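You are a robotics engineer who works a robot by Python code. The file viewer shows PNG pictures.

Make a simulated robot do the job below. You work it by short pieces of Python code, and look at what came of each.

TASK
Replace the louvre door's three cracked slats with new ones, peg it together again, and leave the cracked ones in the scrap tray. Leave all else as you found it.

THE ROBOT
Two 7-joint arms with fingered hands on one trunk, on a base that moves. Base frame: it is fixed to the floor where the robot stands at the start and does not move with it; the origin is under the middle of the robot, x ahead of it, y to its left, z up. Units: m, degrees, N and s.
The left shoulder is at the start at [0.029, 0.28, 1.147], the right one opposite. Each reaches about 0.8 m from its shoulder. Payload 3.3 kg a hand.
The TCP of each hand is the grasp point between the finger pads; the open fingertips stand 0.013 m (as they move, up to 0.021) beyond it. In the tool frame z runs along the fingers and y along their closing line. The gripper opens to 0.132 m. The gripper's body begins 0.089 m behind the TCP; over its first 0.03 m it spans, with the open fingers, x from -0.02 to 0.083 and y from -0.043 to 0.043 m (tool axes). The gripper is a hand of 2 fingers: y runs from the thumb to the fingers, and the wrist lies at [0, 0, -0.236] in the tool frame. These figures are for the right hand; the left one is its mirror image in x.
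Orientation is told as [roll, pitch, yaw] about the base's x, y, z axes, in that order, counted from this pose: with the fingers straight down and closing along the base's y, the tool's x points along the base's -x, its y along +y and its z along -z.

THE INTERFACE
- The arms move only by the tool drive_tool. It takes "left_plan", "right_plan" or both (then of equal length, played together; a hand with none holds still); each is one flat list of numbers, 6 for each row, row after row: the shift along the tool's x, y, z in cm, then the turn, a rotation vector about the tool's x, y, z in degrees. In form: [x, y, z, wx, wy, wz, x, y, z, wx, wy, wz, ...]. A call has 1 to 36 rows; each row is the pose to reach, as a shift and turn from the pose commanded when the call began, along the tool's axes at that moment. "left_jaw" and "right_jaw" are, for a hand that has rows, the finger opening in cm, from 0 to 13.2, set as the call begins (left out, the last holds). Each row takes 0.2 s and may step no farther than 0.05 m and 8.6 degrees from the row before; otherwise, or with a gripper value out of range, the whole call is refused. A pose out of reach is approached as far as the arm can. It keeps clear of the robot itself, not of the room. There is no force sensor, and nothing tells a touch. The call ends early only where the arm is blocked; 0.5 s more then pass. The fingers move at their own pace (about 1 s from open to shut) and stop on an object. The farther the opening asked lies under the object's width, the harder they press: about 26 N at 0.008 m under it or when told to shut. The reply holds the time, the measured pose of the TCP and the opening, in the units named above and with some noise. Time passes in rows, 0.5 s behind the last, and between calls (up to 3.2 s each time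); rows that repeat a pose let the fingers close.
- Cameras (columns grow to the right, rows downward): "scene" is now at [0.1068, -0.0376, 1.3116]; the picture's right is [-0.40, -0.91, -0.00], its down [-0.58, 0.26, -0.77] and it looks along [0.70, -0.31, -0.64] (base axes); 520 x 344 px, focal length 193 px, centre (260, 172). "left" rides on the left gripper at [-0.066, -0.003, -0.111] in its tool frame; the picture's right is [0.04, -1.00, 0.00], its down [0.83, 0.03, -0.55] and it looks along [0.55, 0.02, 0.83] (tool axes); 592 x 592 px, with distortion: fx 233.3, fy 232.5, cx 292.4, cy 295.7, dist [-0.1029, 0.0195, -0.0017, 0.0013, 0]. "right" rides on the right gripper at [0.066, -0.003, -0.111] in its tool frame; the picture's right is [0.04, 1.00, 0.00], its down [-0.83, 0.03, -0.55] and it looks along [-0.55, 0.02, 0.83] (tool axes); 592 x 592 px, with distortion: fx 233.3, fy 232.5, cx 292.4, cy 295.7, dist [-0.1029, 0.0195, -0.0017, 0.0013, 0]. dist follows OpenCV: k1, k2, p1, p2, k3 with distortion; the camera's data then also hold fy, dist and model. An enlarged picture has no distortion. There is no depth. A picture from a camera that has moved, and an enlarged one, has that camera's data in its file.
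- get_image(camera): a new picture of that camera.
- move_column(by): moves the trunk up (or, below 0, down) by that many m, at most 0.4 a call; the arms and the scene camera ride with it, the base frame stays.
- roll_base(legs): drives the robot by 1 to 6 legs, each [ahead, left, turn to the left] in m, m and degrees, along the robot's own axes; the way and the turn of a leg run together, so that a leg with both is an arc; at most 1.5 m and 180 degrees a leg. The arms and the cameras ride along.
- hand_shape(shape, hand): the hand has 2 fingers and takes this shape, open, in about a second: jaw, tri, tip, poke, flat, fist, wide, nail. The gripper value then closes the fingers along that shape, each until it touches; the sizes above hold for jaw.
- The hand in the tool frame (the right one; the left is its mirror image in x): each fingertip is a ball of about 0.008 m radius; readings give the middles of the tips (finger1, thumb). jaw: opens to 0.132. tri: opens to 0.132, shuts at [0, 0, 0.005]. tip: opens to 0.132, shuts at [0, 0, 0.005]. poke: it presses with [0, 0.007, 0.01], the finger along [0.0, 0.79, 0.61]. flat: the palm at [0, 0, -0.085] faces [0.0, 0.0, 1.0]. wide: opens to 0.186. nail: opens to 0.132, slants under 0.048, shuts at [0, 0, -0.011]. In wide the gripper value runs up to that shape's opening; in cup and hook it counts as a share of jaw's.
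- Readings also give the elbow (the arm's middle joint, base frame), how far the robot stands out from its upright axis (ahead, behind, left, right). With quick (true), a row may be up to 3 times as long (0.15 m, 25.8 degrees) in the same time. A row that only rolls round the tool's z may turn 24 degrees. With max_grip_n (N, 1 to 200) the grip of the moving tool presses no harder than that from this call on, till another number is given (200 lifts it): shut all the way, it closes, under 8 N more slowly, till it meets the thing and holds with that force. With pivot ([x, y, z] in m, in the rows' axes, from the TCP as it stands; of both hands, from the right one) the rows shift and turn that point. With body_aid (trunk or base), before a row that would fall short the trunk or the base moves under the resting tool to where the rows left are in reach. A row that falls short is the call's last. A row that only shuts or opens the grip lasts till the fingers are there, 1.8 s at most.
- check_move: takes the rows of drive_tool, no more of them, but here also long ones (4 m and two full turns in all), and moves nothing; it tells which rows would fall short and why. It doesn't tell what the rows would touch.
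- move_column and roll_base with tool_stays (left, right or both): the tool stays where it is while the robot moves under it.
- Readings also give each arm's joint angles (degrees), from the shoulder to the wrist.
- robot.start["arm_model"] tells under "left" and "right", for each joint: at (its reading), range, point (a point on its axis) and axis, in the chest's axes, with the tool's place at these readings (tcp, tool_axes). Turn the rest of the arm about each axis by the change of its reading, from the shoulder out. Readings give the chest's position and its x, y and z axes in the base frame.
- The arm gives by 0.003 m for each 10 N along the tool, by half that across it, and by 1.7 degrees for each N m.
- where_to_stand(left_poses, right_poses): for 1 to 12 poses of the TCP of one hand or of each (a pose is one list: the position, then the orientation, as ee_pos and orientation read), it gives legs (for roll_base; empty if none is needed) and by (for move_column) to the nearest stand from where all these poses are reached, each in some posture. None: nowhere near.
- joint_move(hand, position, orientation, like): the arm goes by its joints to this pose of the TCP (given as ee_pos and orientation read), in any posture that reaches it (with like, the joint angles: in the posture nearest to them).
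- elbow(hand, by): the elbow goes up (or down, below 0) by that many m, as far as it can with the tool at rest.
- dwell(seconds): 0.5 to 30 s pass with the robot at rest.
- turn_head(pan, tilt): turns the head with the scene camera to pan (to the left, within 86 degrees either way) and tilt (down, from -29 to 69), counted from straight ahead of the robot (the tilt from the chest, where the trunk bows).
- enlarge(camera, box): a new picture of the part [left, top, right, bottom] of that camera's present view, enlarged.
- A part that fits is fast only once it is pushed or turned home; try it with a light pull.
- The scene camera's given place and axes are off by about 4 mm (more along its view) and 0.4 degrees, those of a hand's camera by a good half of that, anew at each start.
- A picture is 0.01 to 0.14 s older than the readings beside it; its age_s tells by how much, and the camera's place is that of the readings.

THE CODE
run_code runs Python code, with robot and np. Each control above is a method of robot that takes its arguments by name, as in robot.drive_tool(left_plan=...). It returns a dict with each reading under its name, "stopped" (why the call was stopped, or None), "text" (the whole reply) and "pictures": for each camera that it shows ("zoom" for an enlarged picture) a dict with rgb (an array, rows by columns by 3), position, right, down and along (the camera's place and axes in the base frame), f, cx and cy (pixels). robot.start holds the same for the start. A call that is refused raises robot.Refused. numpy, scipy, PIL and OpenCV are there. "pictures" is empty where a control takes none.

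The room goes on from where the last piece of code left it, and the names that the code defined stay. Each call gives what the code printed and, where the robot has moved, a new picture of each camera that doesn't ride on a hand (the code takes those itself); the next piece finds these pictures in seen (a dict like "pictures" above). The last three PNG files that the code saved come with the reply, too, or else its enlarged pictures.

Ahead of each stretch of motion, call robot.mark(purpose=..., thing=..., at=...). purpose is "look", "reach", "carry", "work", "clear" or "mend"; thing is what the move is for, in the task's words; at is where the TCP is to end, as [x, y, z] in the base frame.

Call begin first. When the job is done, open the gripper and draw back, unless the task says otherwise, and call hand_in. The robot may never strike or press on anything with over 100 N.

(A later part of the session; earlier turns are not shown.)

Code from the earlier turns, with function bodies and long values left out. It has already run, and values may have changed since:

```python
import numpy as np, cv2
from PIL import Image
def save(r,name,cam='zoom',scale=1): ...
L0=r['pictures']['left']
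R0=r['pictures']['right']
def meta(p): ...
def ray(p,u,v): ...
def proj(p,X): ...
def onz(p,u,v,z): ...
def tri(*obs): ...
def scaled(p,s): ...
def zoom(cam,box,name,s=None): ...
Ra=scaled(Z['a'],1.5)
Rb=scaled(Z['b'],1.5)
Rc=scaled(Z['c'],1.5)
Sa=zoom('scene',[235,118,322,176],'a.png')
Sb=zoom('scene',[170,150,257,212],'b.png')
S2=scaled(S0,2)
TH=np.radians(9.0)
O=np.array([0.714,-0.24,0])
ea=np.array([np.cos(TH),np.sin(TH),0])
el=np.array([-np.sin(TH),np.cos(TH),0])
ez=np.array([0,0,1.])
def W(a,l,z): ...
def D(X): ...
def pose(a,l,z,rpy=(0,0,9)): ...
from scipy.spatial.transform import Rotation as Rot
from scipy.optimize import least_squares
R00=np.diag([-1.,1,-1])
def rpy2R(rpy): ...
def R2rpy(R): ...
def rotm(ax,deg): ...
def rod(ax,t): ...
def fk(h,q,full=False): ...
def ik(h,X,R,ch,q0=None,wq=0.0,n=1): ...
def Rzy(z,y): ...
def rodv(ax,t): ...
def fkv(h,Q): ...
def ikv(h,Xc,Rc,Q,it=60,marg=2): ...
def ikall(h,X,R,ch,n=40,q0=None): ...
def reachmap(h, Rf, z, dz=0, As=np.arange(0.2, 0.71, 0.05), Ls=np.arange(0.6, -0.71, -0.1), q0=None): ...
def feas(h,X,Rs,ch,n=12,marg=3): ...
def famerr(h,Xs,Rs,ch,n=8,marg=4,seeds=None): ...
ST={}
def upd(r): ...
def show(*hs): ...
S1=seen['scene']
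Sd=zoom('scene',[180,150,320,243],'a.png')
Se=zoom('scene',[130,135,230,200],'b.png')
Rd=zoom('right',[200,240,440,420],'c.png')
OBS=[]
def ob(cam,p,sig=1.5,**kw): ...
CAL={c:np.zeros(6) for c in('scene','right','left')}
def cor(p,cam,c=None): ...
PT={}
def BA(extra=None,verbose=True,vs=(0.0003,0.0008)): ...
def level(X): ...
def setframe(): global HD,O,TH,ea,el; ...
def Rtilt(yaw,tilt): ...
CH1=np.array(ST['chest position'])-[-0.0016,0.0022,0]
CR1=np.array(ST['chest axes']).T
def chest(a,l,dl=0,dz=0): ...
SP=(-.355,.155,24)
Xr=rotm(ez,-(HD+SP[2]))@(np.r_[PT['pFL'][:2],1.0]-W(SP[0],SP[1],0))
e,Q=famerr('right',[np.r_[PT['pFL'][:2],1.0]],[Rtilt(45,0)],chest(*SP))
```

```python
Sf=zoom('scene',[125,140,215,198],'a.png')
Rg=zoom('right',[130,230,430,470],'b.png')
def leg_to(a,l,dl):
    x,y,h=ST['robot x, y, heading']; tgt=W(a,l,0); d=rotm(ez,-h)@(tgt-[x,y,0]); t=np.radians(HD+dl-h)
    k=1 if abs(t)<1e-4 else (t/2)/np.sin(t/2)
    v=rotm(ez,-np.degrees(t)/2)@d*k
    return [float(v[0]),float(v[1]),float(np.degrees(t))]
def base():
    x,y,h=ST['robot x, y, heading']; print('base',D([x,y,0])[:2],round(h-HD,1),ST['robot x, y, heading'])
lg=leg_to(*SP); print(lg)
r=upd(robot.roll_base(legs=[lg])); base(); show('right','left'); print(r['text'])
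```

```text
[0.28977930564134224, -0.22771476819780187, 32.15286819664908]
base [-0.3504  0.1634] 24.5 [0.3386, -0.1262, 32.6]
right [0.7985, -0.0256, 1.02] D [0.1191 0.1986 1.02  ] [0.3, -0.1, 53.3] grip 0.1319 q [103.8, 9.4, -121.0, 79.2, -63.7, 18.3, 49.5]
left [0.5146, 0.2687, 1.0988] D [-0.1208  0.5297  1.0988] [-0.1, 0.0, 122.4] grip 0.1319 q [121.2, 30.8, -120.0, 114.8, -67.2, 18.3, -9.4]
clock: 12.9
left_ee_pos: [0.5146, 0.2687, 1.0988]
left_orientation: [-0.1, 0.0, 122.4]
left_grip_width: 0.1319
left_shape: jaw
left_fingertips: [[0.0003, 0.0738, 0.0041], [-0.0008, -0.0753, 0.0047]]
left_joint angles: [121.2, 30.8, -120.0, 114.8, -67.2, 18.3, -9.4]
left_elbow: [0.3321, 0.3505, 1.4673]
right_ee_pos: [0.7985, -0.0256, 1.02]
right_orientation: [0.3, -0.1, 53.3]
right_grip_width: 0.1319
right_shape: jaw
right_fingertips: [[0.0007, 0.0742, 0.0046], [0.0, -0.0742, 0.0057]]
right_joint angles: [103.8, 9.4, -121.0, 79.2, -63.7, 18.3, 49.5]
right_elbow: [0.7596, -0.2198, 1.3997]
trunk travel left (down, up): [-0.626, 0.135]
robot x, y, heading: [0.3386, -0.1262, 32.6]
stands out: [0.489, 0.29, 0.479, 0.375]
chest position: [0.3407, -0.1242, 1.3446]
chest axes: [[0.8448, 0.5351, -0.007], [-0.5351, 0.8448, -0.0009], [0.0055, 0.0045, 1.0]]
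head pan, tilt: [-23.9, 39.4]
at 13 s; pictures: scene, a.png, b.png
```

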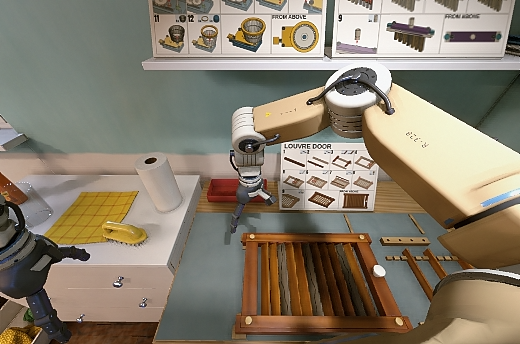

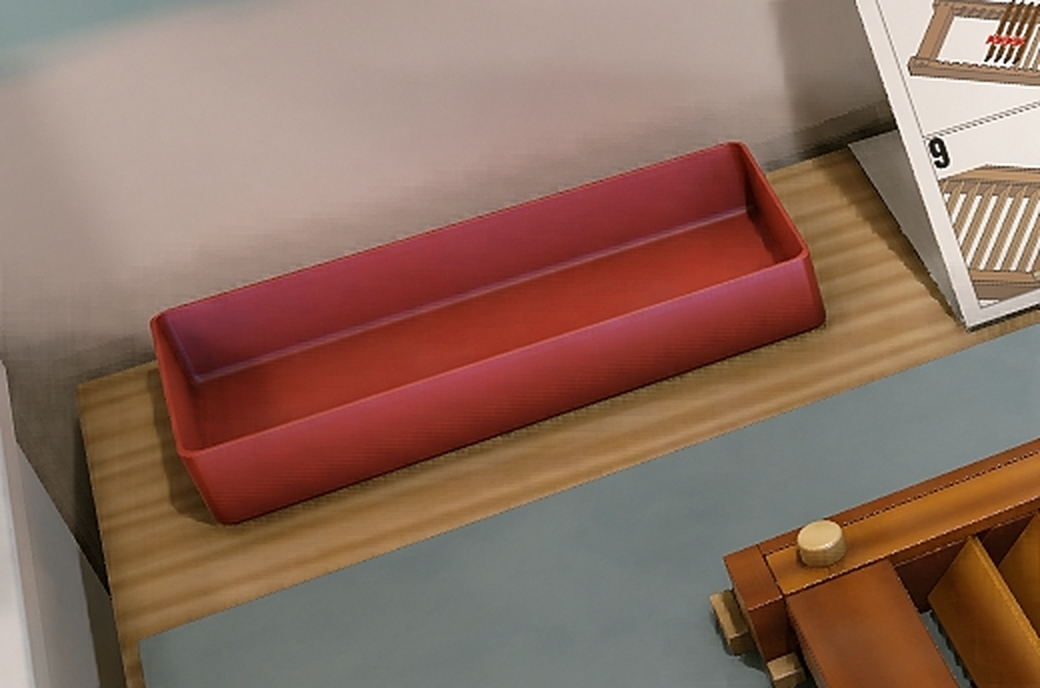

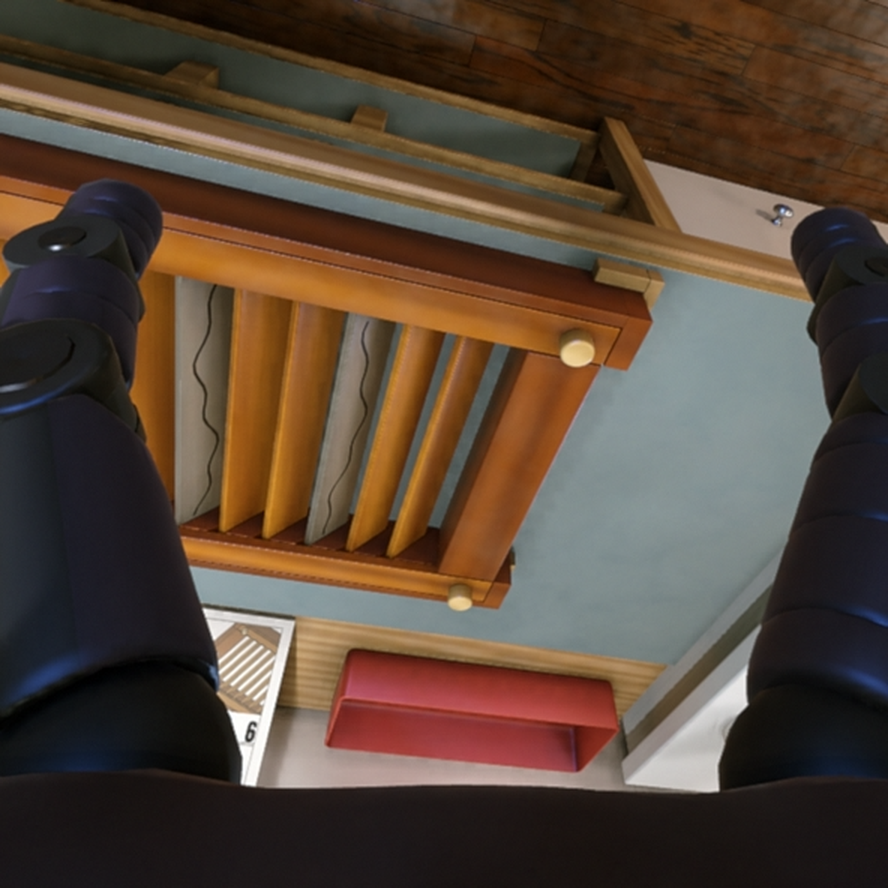

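```python
def look(cam,X,half,name,s=None,marks=None):
    if cam=='scene': p=seen['scene'] if 'scene' in seen and not FRESH[0] else robot.get_image(camera='scene')['pictures']['scene']
    else: p=robot.get_image(camera=cam)['pictures'][cam]
    u,v=proj(cor(p,cam),X)[0]; H,Wd=p['rgb'].shape[:2]; hx=half*Wd/H
    u=np.clip(u,hx,Wd-hx); v=np.clip(v,half,H-half)
    q=zoom(cam,[u-hx,v-half,u+hx,v+half],name,s)
    if marks is not None: overlay(q,cam,marks,name)
    return q
FRESH=[True]
def overlay(q,cam,marks,name):
    im=np.ascontiguousarray(q['rgb'].copy())
    for uv in proj(cor(q,cam),np.array(marks)):
        if np.all(np.abs(uv)<5000): cv2.drawMarker(im,tuple(int(round(x)) for x in uv),(0,255,0),cv2.MARKER_CROSS,9,1)
    Image.fromarray(im).save(name)
def allp(): return list(PT.values())
Sh=zoom('scene',[228,225,330,340],'a.png'); overlay(Sh,'scene',allp(),'a.png')
Si=zoom('scene',[335,208,455,340],'b.png'); overlay(Si,'scene',allp(),'b.png')
r=robot.get_image(camera='right'); Rh=scaled(r['pictures']['right'],1.5); overlay(Rh,'right',allp(),'c.png')
```

```text
at 13 s; pictures: a.png, b.png, c.png
```

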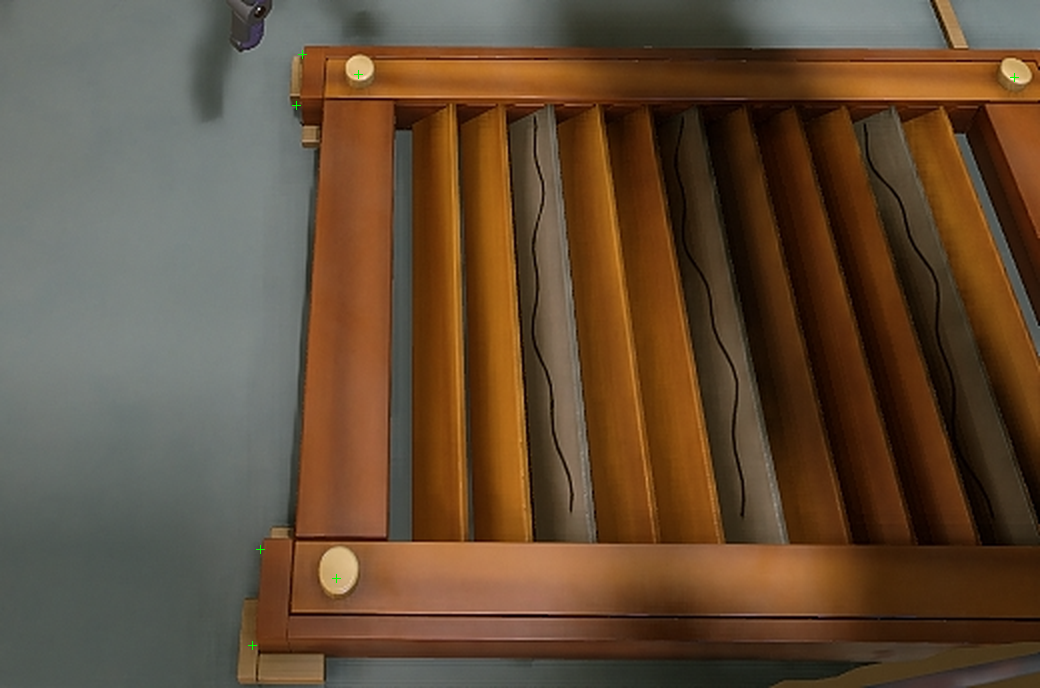

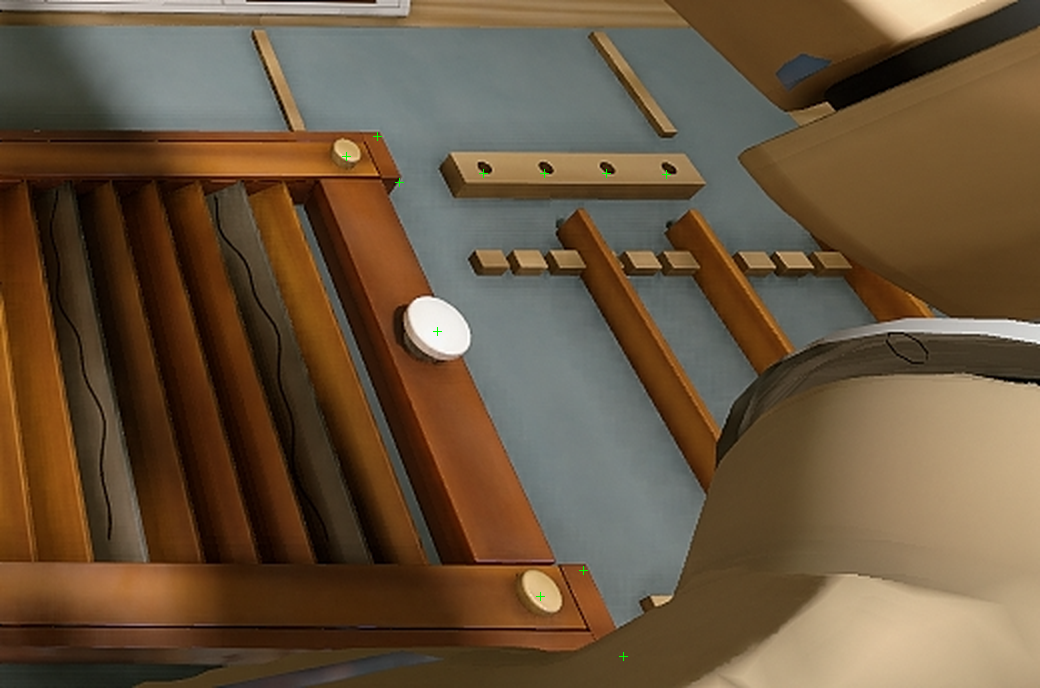

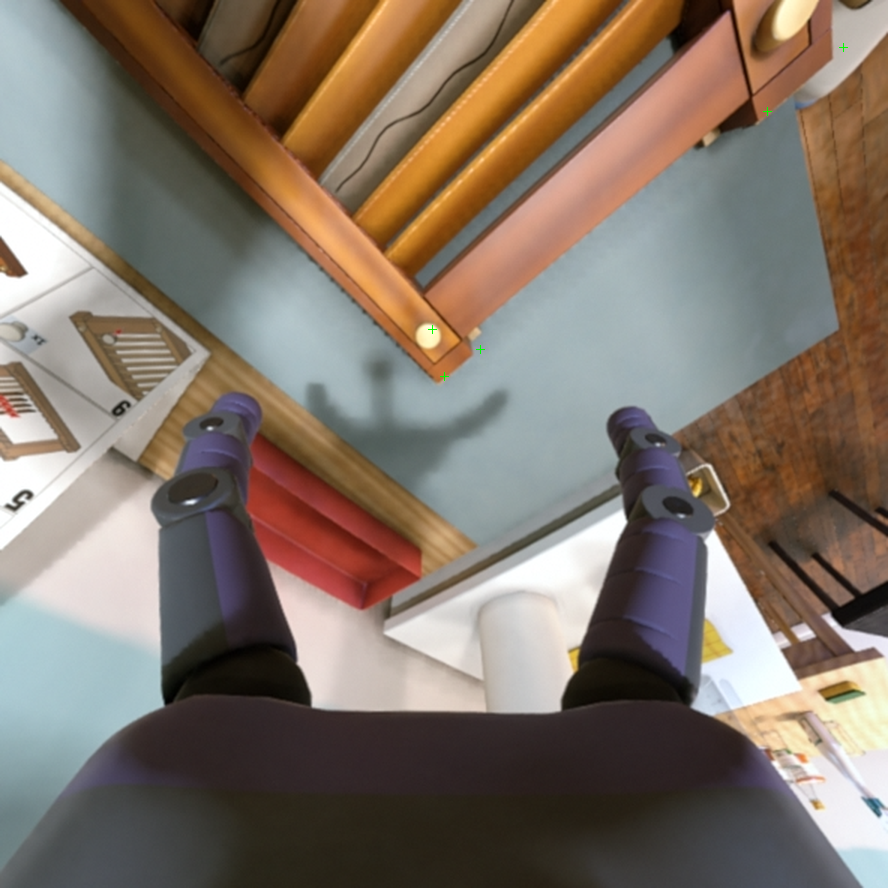

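```python
Ri=look('right',PT['pFL'],50,'a.png')
r=robot.get_image(camera='left'); Lh=scaled(r['pictures']['left'],1.5); overlay(Lh,'left',allp(),'b.png')
Rj=zoom('right',[120,0,300,180],'c.png')
```

```text
at 13 s; pictures: a.png, b.png, c.png
```

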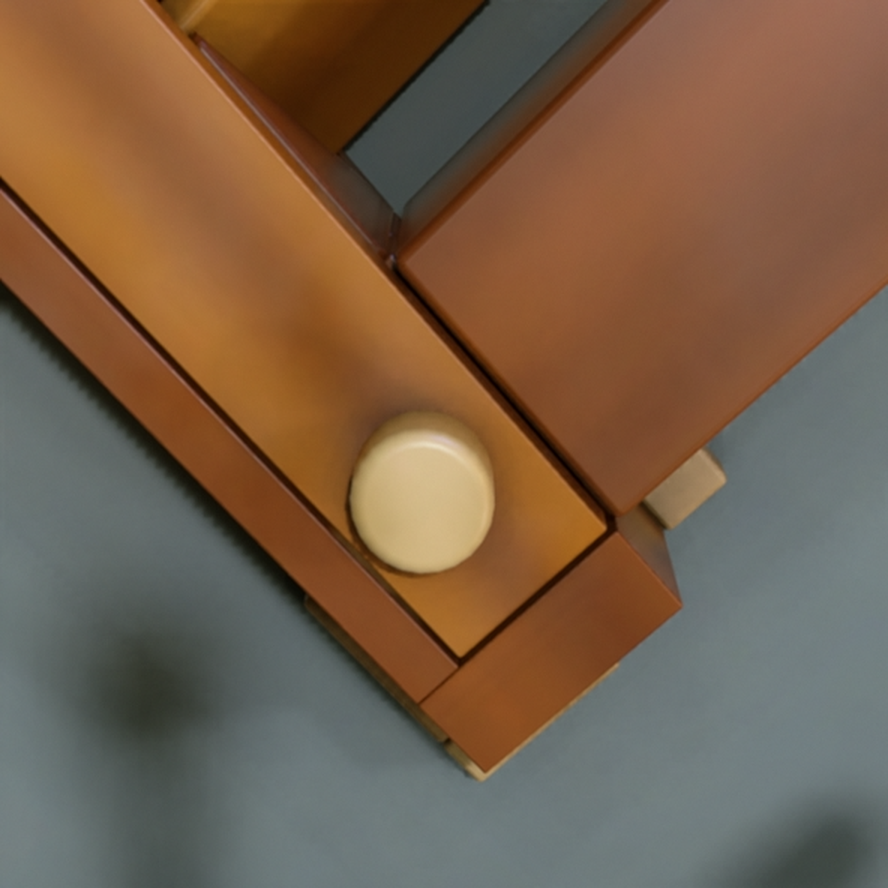

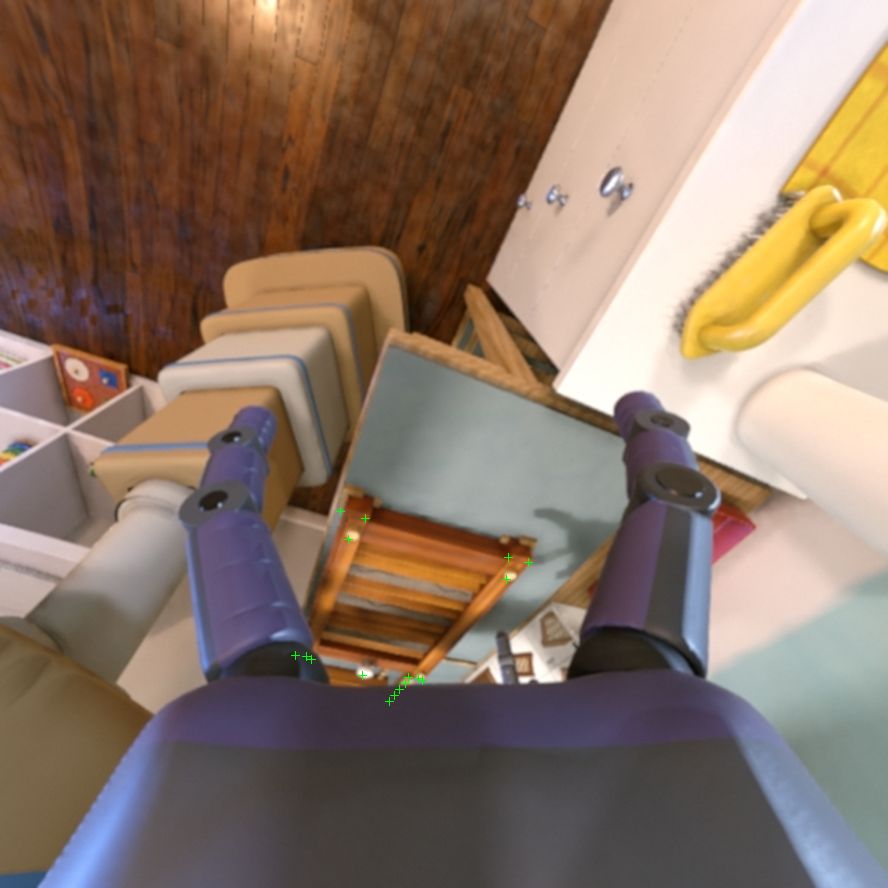

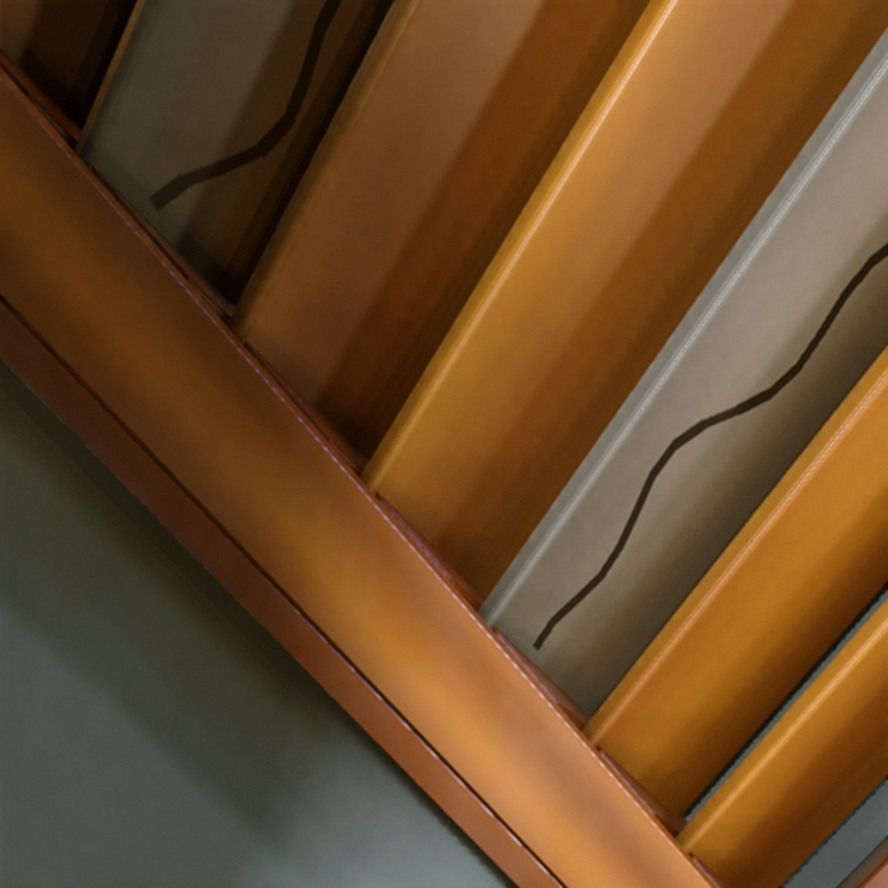

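```python
ob('right',Ri,pFL=(422,502),FLo=(484,772),FLi=(682,605))
ob('scene',Sh,pFL=(359,68),pFR=(1016,72),pNL=(339,570),FLo=(305,47),FLi=(300,97),NLi=(264,539),NLo=(257,640))
ob('scene',Si,pFR=(348,151),pNR=(542,592),knob=(438,326),FRo=(378,132),FRi=(400,178),NRi=(585,565),h1=(484,167),h2=(546,168),h3=(607,168),h4=(669,169))
ob('right',Rg,pNL=(577,351),pFL=(460,600),NLo=(652,321),NLi=(627,370),FLo=(497,609),FLi=(510,585))
Lk=zoom('left',[210,300,370,460],'a.png')
Rk=zoom('right',[460,0,580,120],'b.png')
s=BA(level)
```

```text
rms 0.63 worst [('pFR', 'scene', array([0.6, 2.6])), ('pFR', 'right', array([-0.2,  2.4])), ('pFL', 'right', array([-0.5,  1.9])), ('pNR', 'scene', array([0.4, 1.6]))]
scene [  0.1   1.3 -12.9] [-0.39  0.1   0.3 ] sd [1.6 2.3 2.1]
right [0.3 0.9 2.8] [-0.14  0.02  0.03] sd [1.3 1.8 2.7]
left [ 0. -0. -0.] [ 0.  0. -0.] sd [2.4 2.4 3.5]
FLi [0.116  0.2377 0.872 ] [1.3 1.4 2.9]
FLo [0.1518 0.2373 0.872 ] [1.4 1.5 2.9]
FRi [ 0.1149 -0.2351  0.872 ] [2.2 2.  2.9]
FRo [ 0.1508 -0.2353  0.872 ] [2.2 2.1 2.9]
NLi [-0.1066  0.2379  0.8721] [1.1 1.2 2.9]
NLo [-0.1419  0.2379  0.872 ] [1.1 1.1 2.9]
NRi [-0.1073 -0.2344  0.872 ] [1.9 1.7 2.9]
NRo [-0.1427 -0.2338  0.872 ] [1.9 1.7 2.9]
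h1 [ 0.1313 -0.3081  0.8573] [2.5 2.2 3.1]
h2 [ 0.131  -0.3523  0.8574] [2.6 2.3 3.1]
h3 [ 0.1309 -0.3962  0.8573] [2.7 2.5 3.1]
h4 [ 0.1307 -0.4398  0.8574] [2.7 2.6 3.1]
knob [ 0.0026 -0.198   0.9   ] [2.1 1.8 3. ]
pFL [0.1296 0.2015 0.8838] [1.4 1.5 2.9]
pFR [ 0.1279 -0.1993  0.8838] [2.1 2.  2.9]
pNL [-0.1204  0.2018  0.8838] [1.1 1.2 2.9]
pNR [-0.1214 -0.1985  0.8838] [1.8 1.7 2.9]
at 13 s; pictures: a.png, b.png
```

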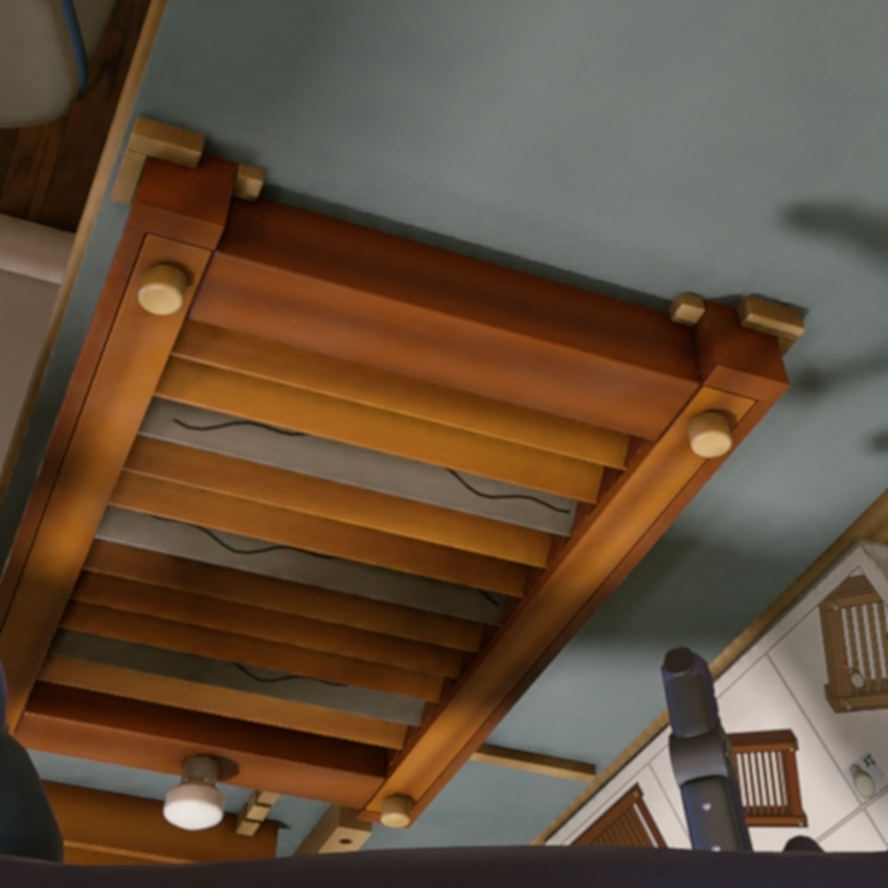

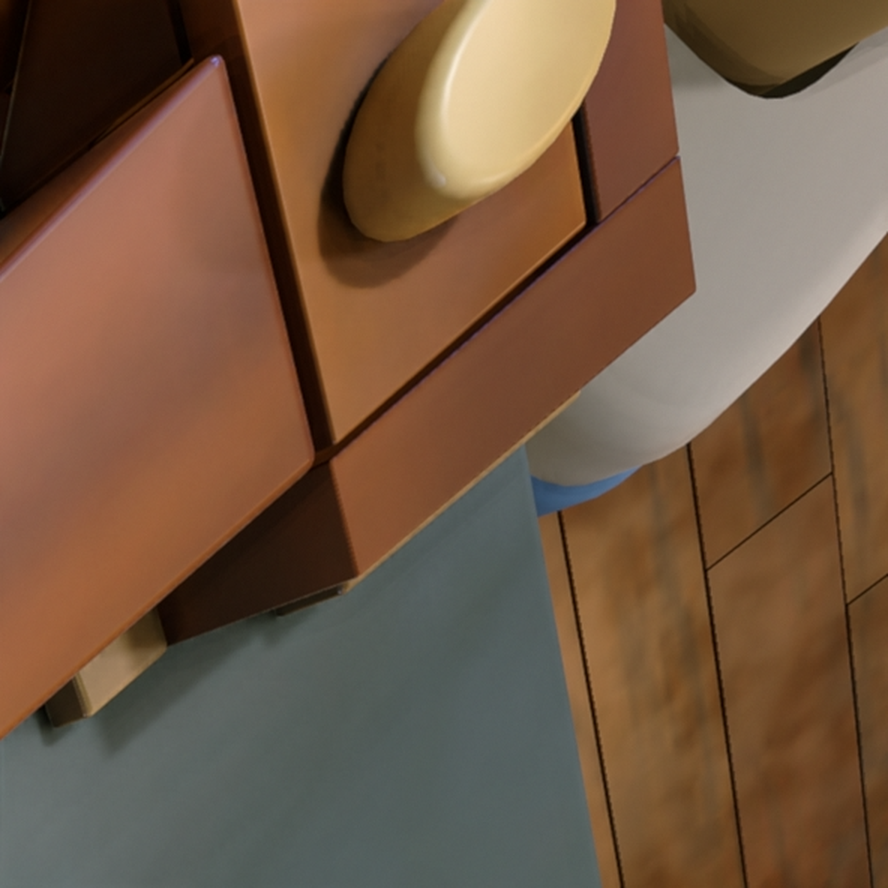

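```python
ob('left',Lk,pNL=(161,296),pFL=(710,439),pFR=(395,817),knob=(193,813),NLo=(128,225),NLi=(217,248),FLo=(789,384),FLi=(703,383),h1=(344,841))
ob('right',Rk,NLo=(694,291),NLi=(357,576),sig=3)
s=BA(level,verbose=False); setframe()
def cur(h): return np.array(ST[h+'_ee_pos']),rpy2R(ST[h+'_orientation'])
def tips(h):
    X,R=cur(h); return X+np.array(ST[h+'_fingertips'])@R.T
def circ(q,cam,X,r,im):
    p=cor(q,cam); d=X-p['position']; n=d/np.linalg.norm(d); u=np.cross(n,[.3,.2,1]);u/=np.linalg.norm(u); v=np.cross(n,u)
    t=np.linspace(0,2*np.pi,40); pts=proj(p,X+r*(np.outer(np.cos(t),u)+np.outer(np.sin(t),v)))
    cv2.polylines(im,[np.round(pts*16).astype(np.int32)],True,(0,255,0),1,cv2.LINE_AA,4)
tp=tips('right')
for i,nm in enumerate('ab'):
    q=look('right',tp[i],45,nm+'.png'); im=q['rgb'].copy(); im=np.clip(im*1.6,0,255).astype(np.uint8); circ(q,'right',tp[i],.008,im); Image.fromarray(im).save(nm+'.png')
q=look('scene',tp.mean(0)+[0,0,.03],32,'c.png'); im=q['rgb'].copy()
for t in tp: circ(q,'scene',t,.008,im)
Image.fromarray(im).save('c.png')
```

```text
[ 0.7125 -0.2369  0.    ] 7.872133017764965
at 13 s; pictures: a.png, b.png, c.png
```

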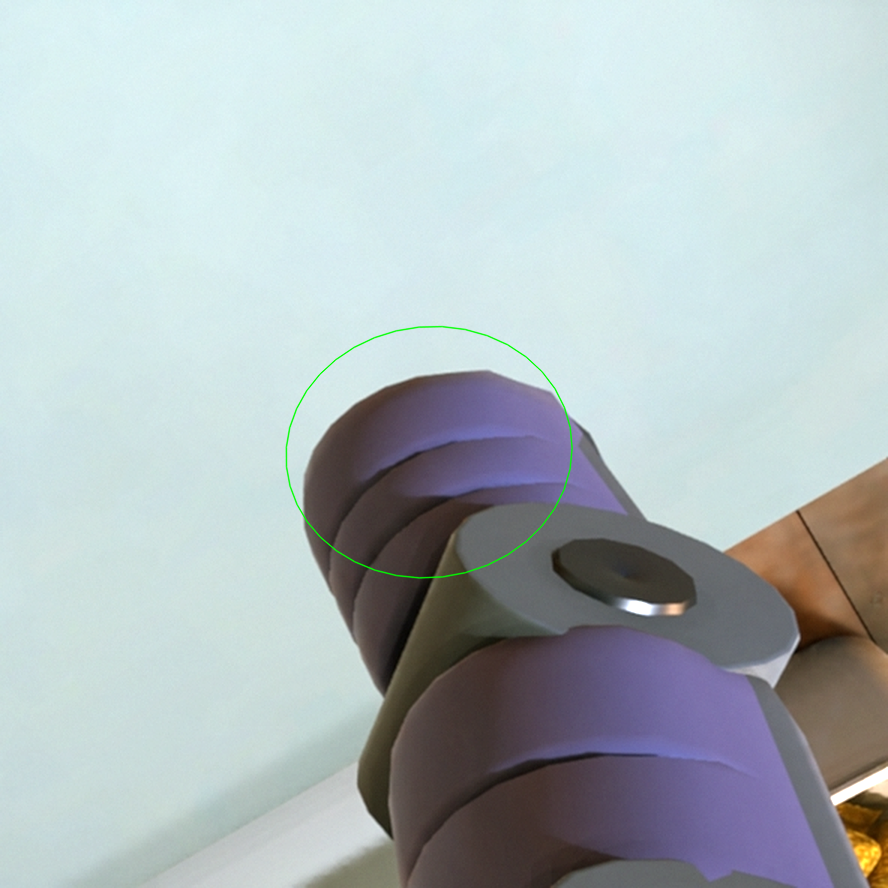

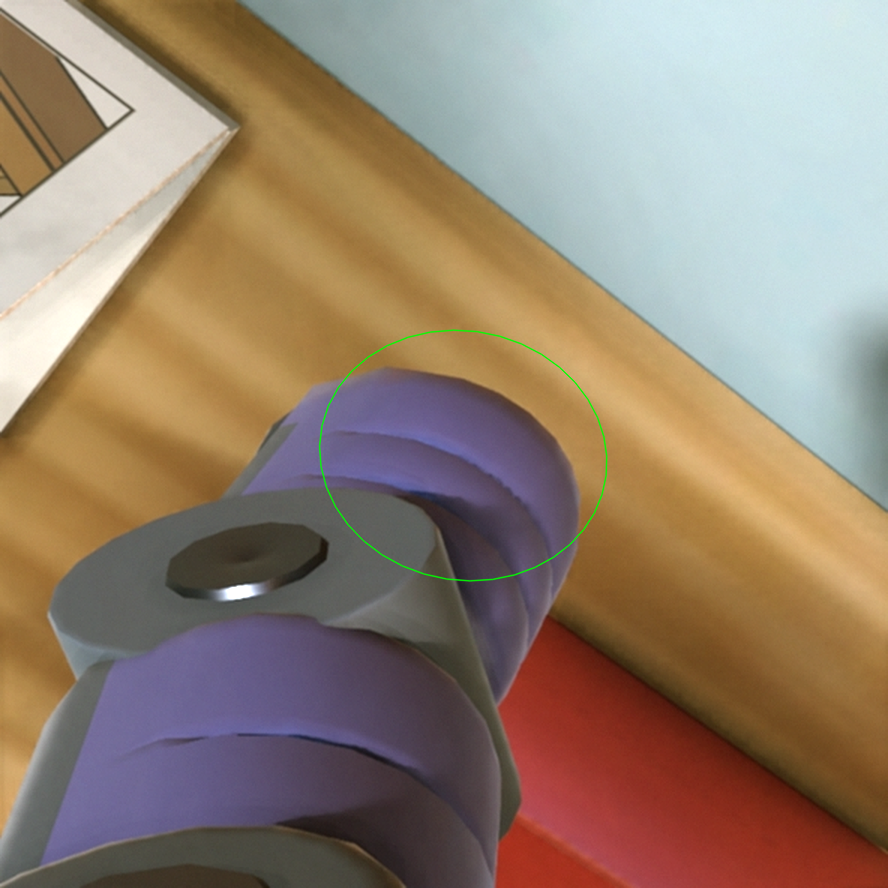

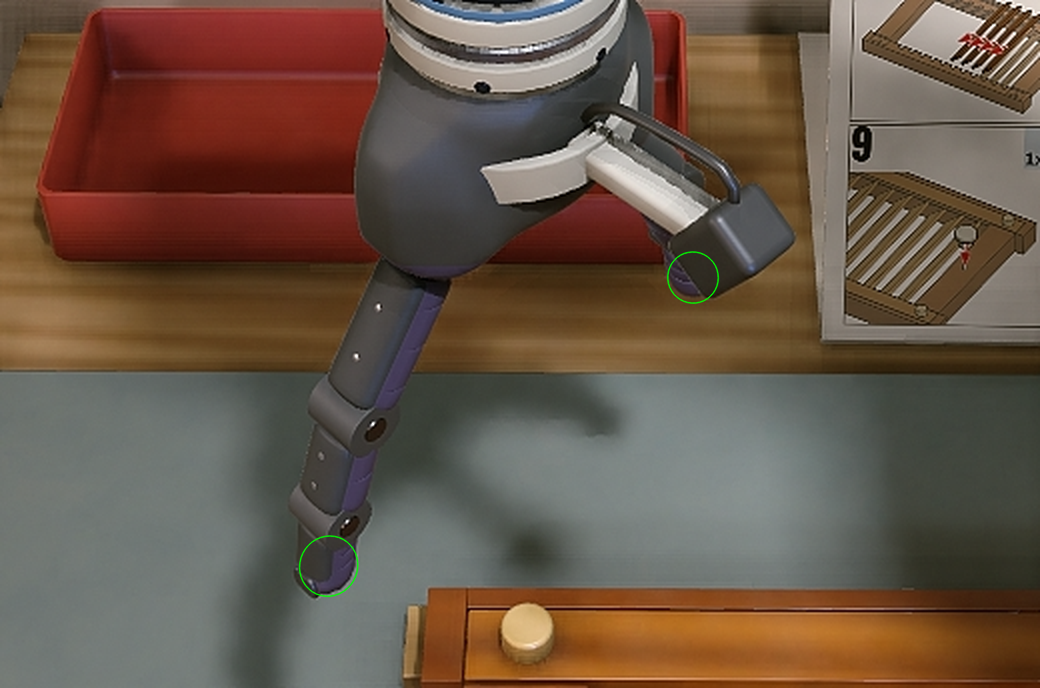

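```python
r=robot.get_image(camera='right'); print([k for k in r if k not in('text',)]); 
for i in range(5):
    r=robot.get_image(camera='right'); print(r.get('right_ee_pos'),r.get('right_orientation'),r['pictures']['right']['position'],r['pictures']['right']['along'])
print(Rh['position'])
```

```text
['stopped', 'taken', 'pictures']
None None [ 0.7608 -0.0798  1.1327] [ 0.3103  0.4593 -0.8324]
None None [ 0.7608 -0.0798  1.1327] [ 0.3103  0.4593 -0.8324]
None None [ 0.7608 -0.0798  1.1327] [ 0.3103  0.4593 -0.8324]
None None [ 0.7608 -0.0798  1.1327] [ 0.3103  0.4593 -0.8324]
None None [ 0.7608 -0.0798  1.1327] [ 0.3103  0.4593 -0.8324]
[ 0.7608 -0.0798  1.1327]
at 13 s; pictures: none, as the robot has not moved
```

```python
def camR(p):
    M=np.c_[p['right'],p['down'],p['along']]; U,_,Vt=np.linalg.svd(M); return U@Vt
for p,X,o in [(R0,[0.3978,-0.4145,1.059],[-0.1,0.2,0.0]),(Rd,[0.3986,-0.4148,1.2591],[0,0.3,-0.1]),(Rg,[0.4453,-0.1606,1.0209],[0.3,-0.1,20.9]),(Rh,[0.7985,-0.0256,1.02],[0.3,-0.1,53.3])]:
    R=rpy2R(o); print(R.T@(p['position']-X)*1e3, Rot.from_matrix(R.T@camR(p)).as_euler('xyz',degrees=True))
for p,X,o in [(L0,[0.3468,0.0198,1.1069],[0.1,0,0.1]),(Lh,[0.5146,0.2687,1.0988],[-0.1,0,122.4])]:
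    R=rpy2R(o); print(R.T@(p['position']-X)*1e3, Rot.from_matrix(R.T@camR(p)).as_euler('xyz',degrees=True))
```

```text
[  67.694    -2.2968 -112.7606] [-33.6938   0.144   87.7281]
[  66.9739   -3.1159 -110.4508] [-33.7363   0.1528  87.6194]
[  68.2484   -0.3692 -110.3227] [-33.5322  -0.0297  87.5141]
[  65.7899   -1.5736 -112.8248] [-33.5457  -0.088   87.655 ]
[ -65.9968   -1.7199 -111.9032] [-33.6058   0.0508 -87.5642]
[ -67.1583   -2.4253 -110.2959] [-33.5618   0.024  -87.5744]
at 13 s; pictures: none, as the robot has not moved
```

```python
RM={'right':Rot.from_euler('xyz',[-33.62,0.04,87.6],degrees=True).as_matrix(),'left':Rot.from_euler('xyz',[-33.6,0.04,-87.58],degrees=True).as_matrix()}
TM={'right':np.array([.0664,-.0026,-.1113]),'left':np.array([-.0664,-.0026,-.1113])}
LOG=[]; PIC={}
def toolfrom(h,p):
    R=camR(p)@RM[h].T; return np.array(p['position'])-R@TM[h],R
def meas(h):
    p=robot.get_image(camera=h)['pictures'][h]; PIC[h]=p; return toolfrom(h,p)
CMD={h:meas(h) for h in('left','right')}
def rv(R): return Rot.from_matrix(R).as_rotvec()
def mkpath(X0,R0_,wps,rnd=0.0,acc=0.012):
    # wps: list of (X,R,step[,degstep]); returns poses per row, eased and with rounded corners
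    Xs=[np.array(X0)];Rs=[R0_];V=[]
    for w in wps:
        X=np.array(w[0],float); R=Rs[-1] if w[1] is None else w[1]; st=w[2]; ds=w[3] if len(w)>3 else 7.5
        d=np.linalg.norm(X-Xs[-1]); v=rv(Rs[-1].T@R); ang=np.degrees(np.linalg.norm(v))
        n=max(d/st,ang/ds,1e-3); m=max(2,int(np.ceil(n*20))); Xa=Xs[-1];Ra_=Rs[-1]
        for k in range(1,m+1):
            Xs.append(Xa+(X-Xa)*k/m); Rs.append(Ra_@Rot.from_rotvec(v*k/m).as_matrix()); V.append((n/m,max(d,ang*0.005,1e-6)/m))
    V=np.array(V); ds_=V[:,1]; vmax=ds_/V[:,0]; v=np.r_[0,np.minimum(vmax[1:],vmax[:-1]),0]
    for i in range(1,len(v)): v[i]=min(v[i],np.sqrt(v[i-1]**2+2*acc*ds_[i-1]))
    for i in range(len(v)-2,-1,-1): v[i]=min(v[i],np.sqrt(v[i+1]**2+2*acc*ds_[i]))
    t=np.r_[0,np.cumsum(np.maximum(2*ds_/(v[1:]+v[:-1]+1e-9),V[:,0]))]; N=max(1,int(np.ceil(t[-1]-0.05))); tt=np.linspace(0,t[-1],N+1)[1:]
    Xs=np.array(Xs); out=[]
    for x in tt:
        i=min(max(np.searchsorted(t,x),1),len(t)-1); f=(x-t[i-1])/(t[i]-t[i-1])
        out.append((Xs[i-1]+(Xs[i]-Xs[i-1])*f,Rs[i-1]@Rot.from_rotvec(rv(Rs[i-1].T@Rs[i])*f).as_matrix()))
    return out
def rows_of(X0,R0_,path): return [float(round(x,4)) for X,R in path for x in np.r_[R0_.T@(X-X0)*100,np.degrees(rv(R0_.T@R))]]
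def arc(A,B,C,r,step,R=None,n=4):
    # rounded corner at B as waypoints
    A,B,C=map(np.array,(A,B,C)); p=B+(A-B)/np.linalg.norm(A-B)*min(r,np.linalg.norm(A-B)); q=B+(C-B)/np.linalg.norm(C-B)*min(r,np.linalg.norm(C-B))
    return [(((1-s)**2*p+2*s*(1-s)*B+s*s*q),R,step) for s in np.linspace(0,1,n+1)]
def go(h,wps,jaw=None,ref='meas',hold=0,pre=0,check=False,quiet=False,**kw):
    X0,R0_=meas(h) if ref=='meas' else CMD[h]
    path=mkpath(X0,R0_,wps) if wps else []
    path=[(X0,R0_)]*pre+path; path=path+[path[-1] if path else (X0,R0_)]*hold
    if check:
        r=robot.check_move(**{h+'_plan':rows_of(X0,R0_,path[-36:] if len(path)<=36 else [path[int(i)] for i in np.linspace(0,len(path)-1,36)])}); print(len(path),r['text']); return r
    while path:
        seg,path=path[:36],path[36:]
        a={h+'_plan':rows_of(X0,R0_,seg)}
        if jaw is not None: a[h+'_jaw']=jaw
        r=upd(robot.drive_tool(**a,**kw)); X0,R0_=seg[-1]; CMD[h]=(X0,R0_)
        if r['stopped']: print(r['text']); break
    X,R=meas(h); Xr,Rr=cur(h); LOG.append((h,R.T@(Xr-X),rv(R.T@Rr)))
    if not quiet: print(h,'at',D(X),'err mm',((D(X)-D(CMD[h][0]))*1e3).round(1),'deg',np.degrees(rv(R@CMD[h][1].T)).round(2),'grip',ST[h+'_grip_width'],'q',np.round(ST[h+'_joint angles']).astype(int),'t',ST['clock'])
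    return r
def mark(p,thing,X): robot.mark(purpose=p,thing=thing,at=[float(x) for x in X])
def up(X,dz): return np.array(X)+[0,0,dz]
def atz(X,z): return np.array([X[0],X[1],z])
RP=Rtilt(45,0)
mark('reach','far left peg of the louvre door',up(PT['pFL'],.002))
go('right',[(up(PT['pFL'],.03),RP,.03)],jaw=4.0)
print(ST['right_fingertips'])
Rl=look('right',up(PT['pFL'],.012),60,'a.png'); im=Rl['rgb'].copy()
X,R=meas('right'); tp=X+np.array(ST['right_fingertips'])@R.T
for t in tp: circ(Rl,'right',t,.008,im)
Image.fromarray(im).save('a.png')
Sl=look('scene',up(PT['pFL'],.03),29,'b.png'); Ll=look('left',up(PT['pFL'],.03),45,'c.png')
```

```text
right at [0.1257 0.2023 0.9115] err mm [ 0.7  1.7 -1.5] deg [-0.13 -0.12 -0.1 ] grip 0.0434 q [  88    4 -127   62  -56   15   43] t 14.8
[[-0.0003, 0.0255, 0.0056], [0.0005, -0.0319, 0.0034]]
at 15 s; pictures: scene, a.png, b.png, c.png
```

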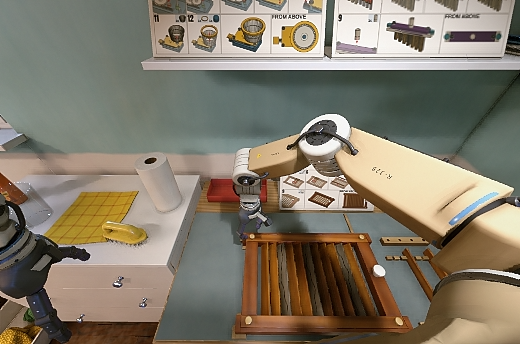

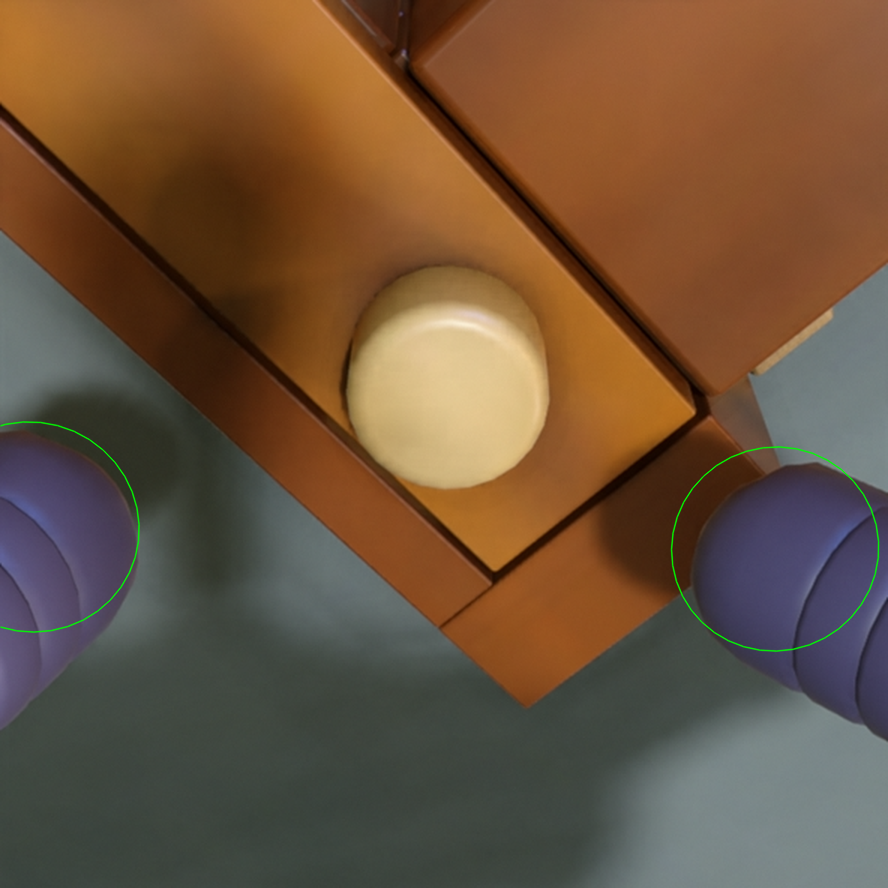

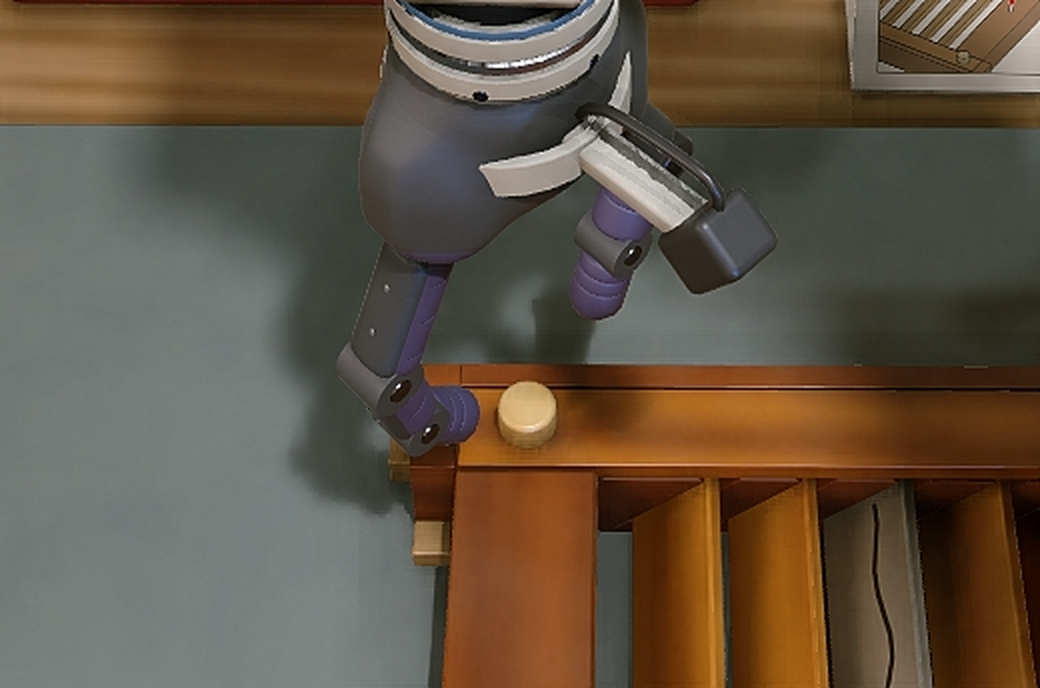

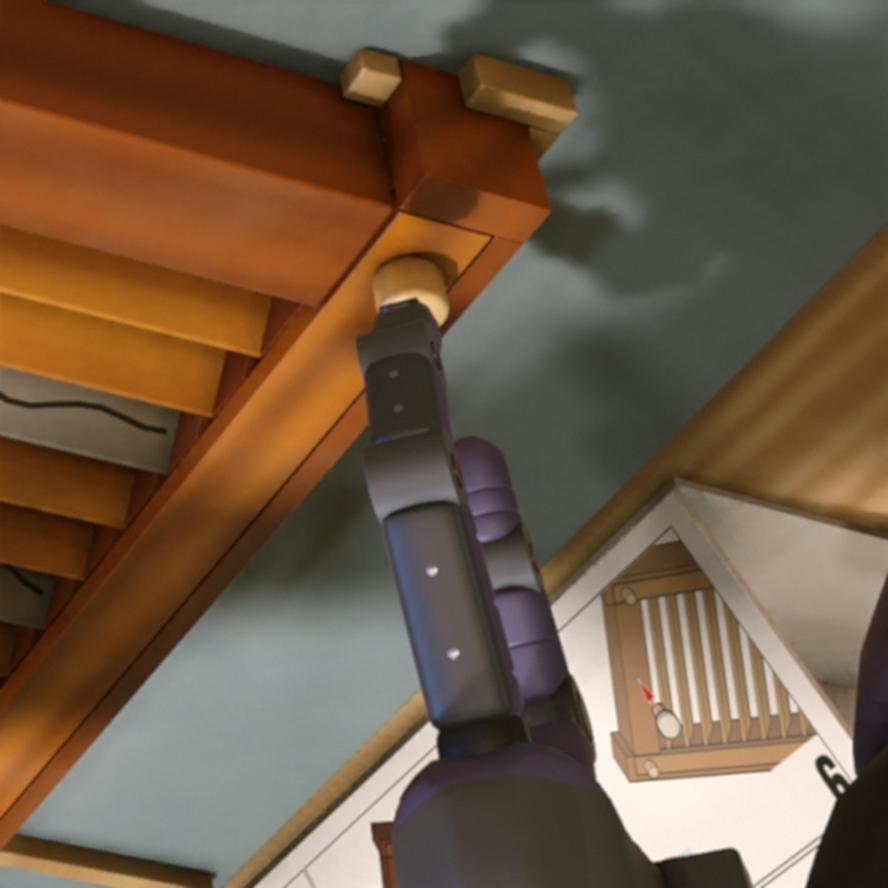

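```python
Rm_=zoom('right',[150,200,450,500],'a.png')
Sm=look('scene',up(PT['pFL'],.07),29,'b.png')
print(meas('right'))
```

```text
(array([ 0.8092, -0.0193,  0.9115]), array([[-0.6049, -0.7963,  0.0021],
       [-0.7963,  0.6049, -0.0023],
       [ 0.0006, -0.003 , -1.    ]]))
at 15 s; pictures: a.png, b.png
```

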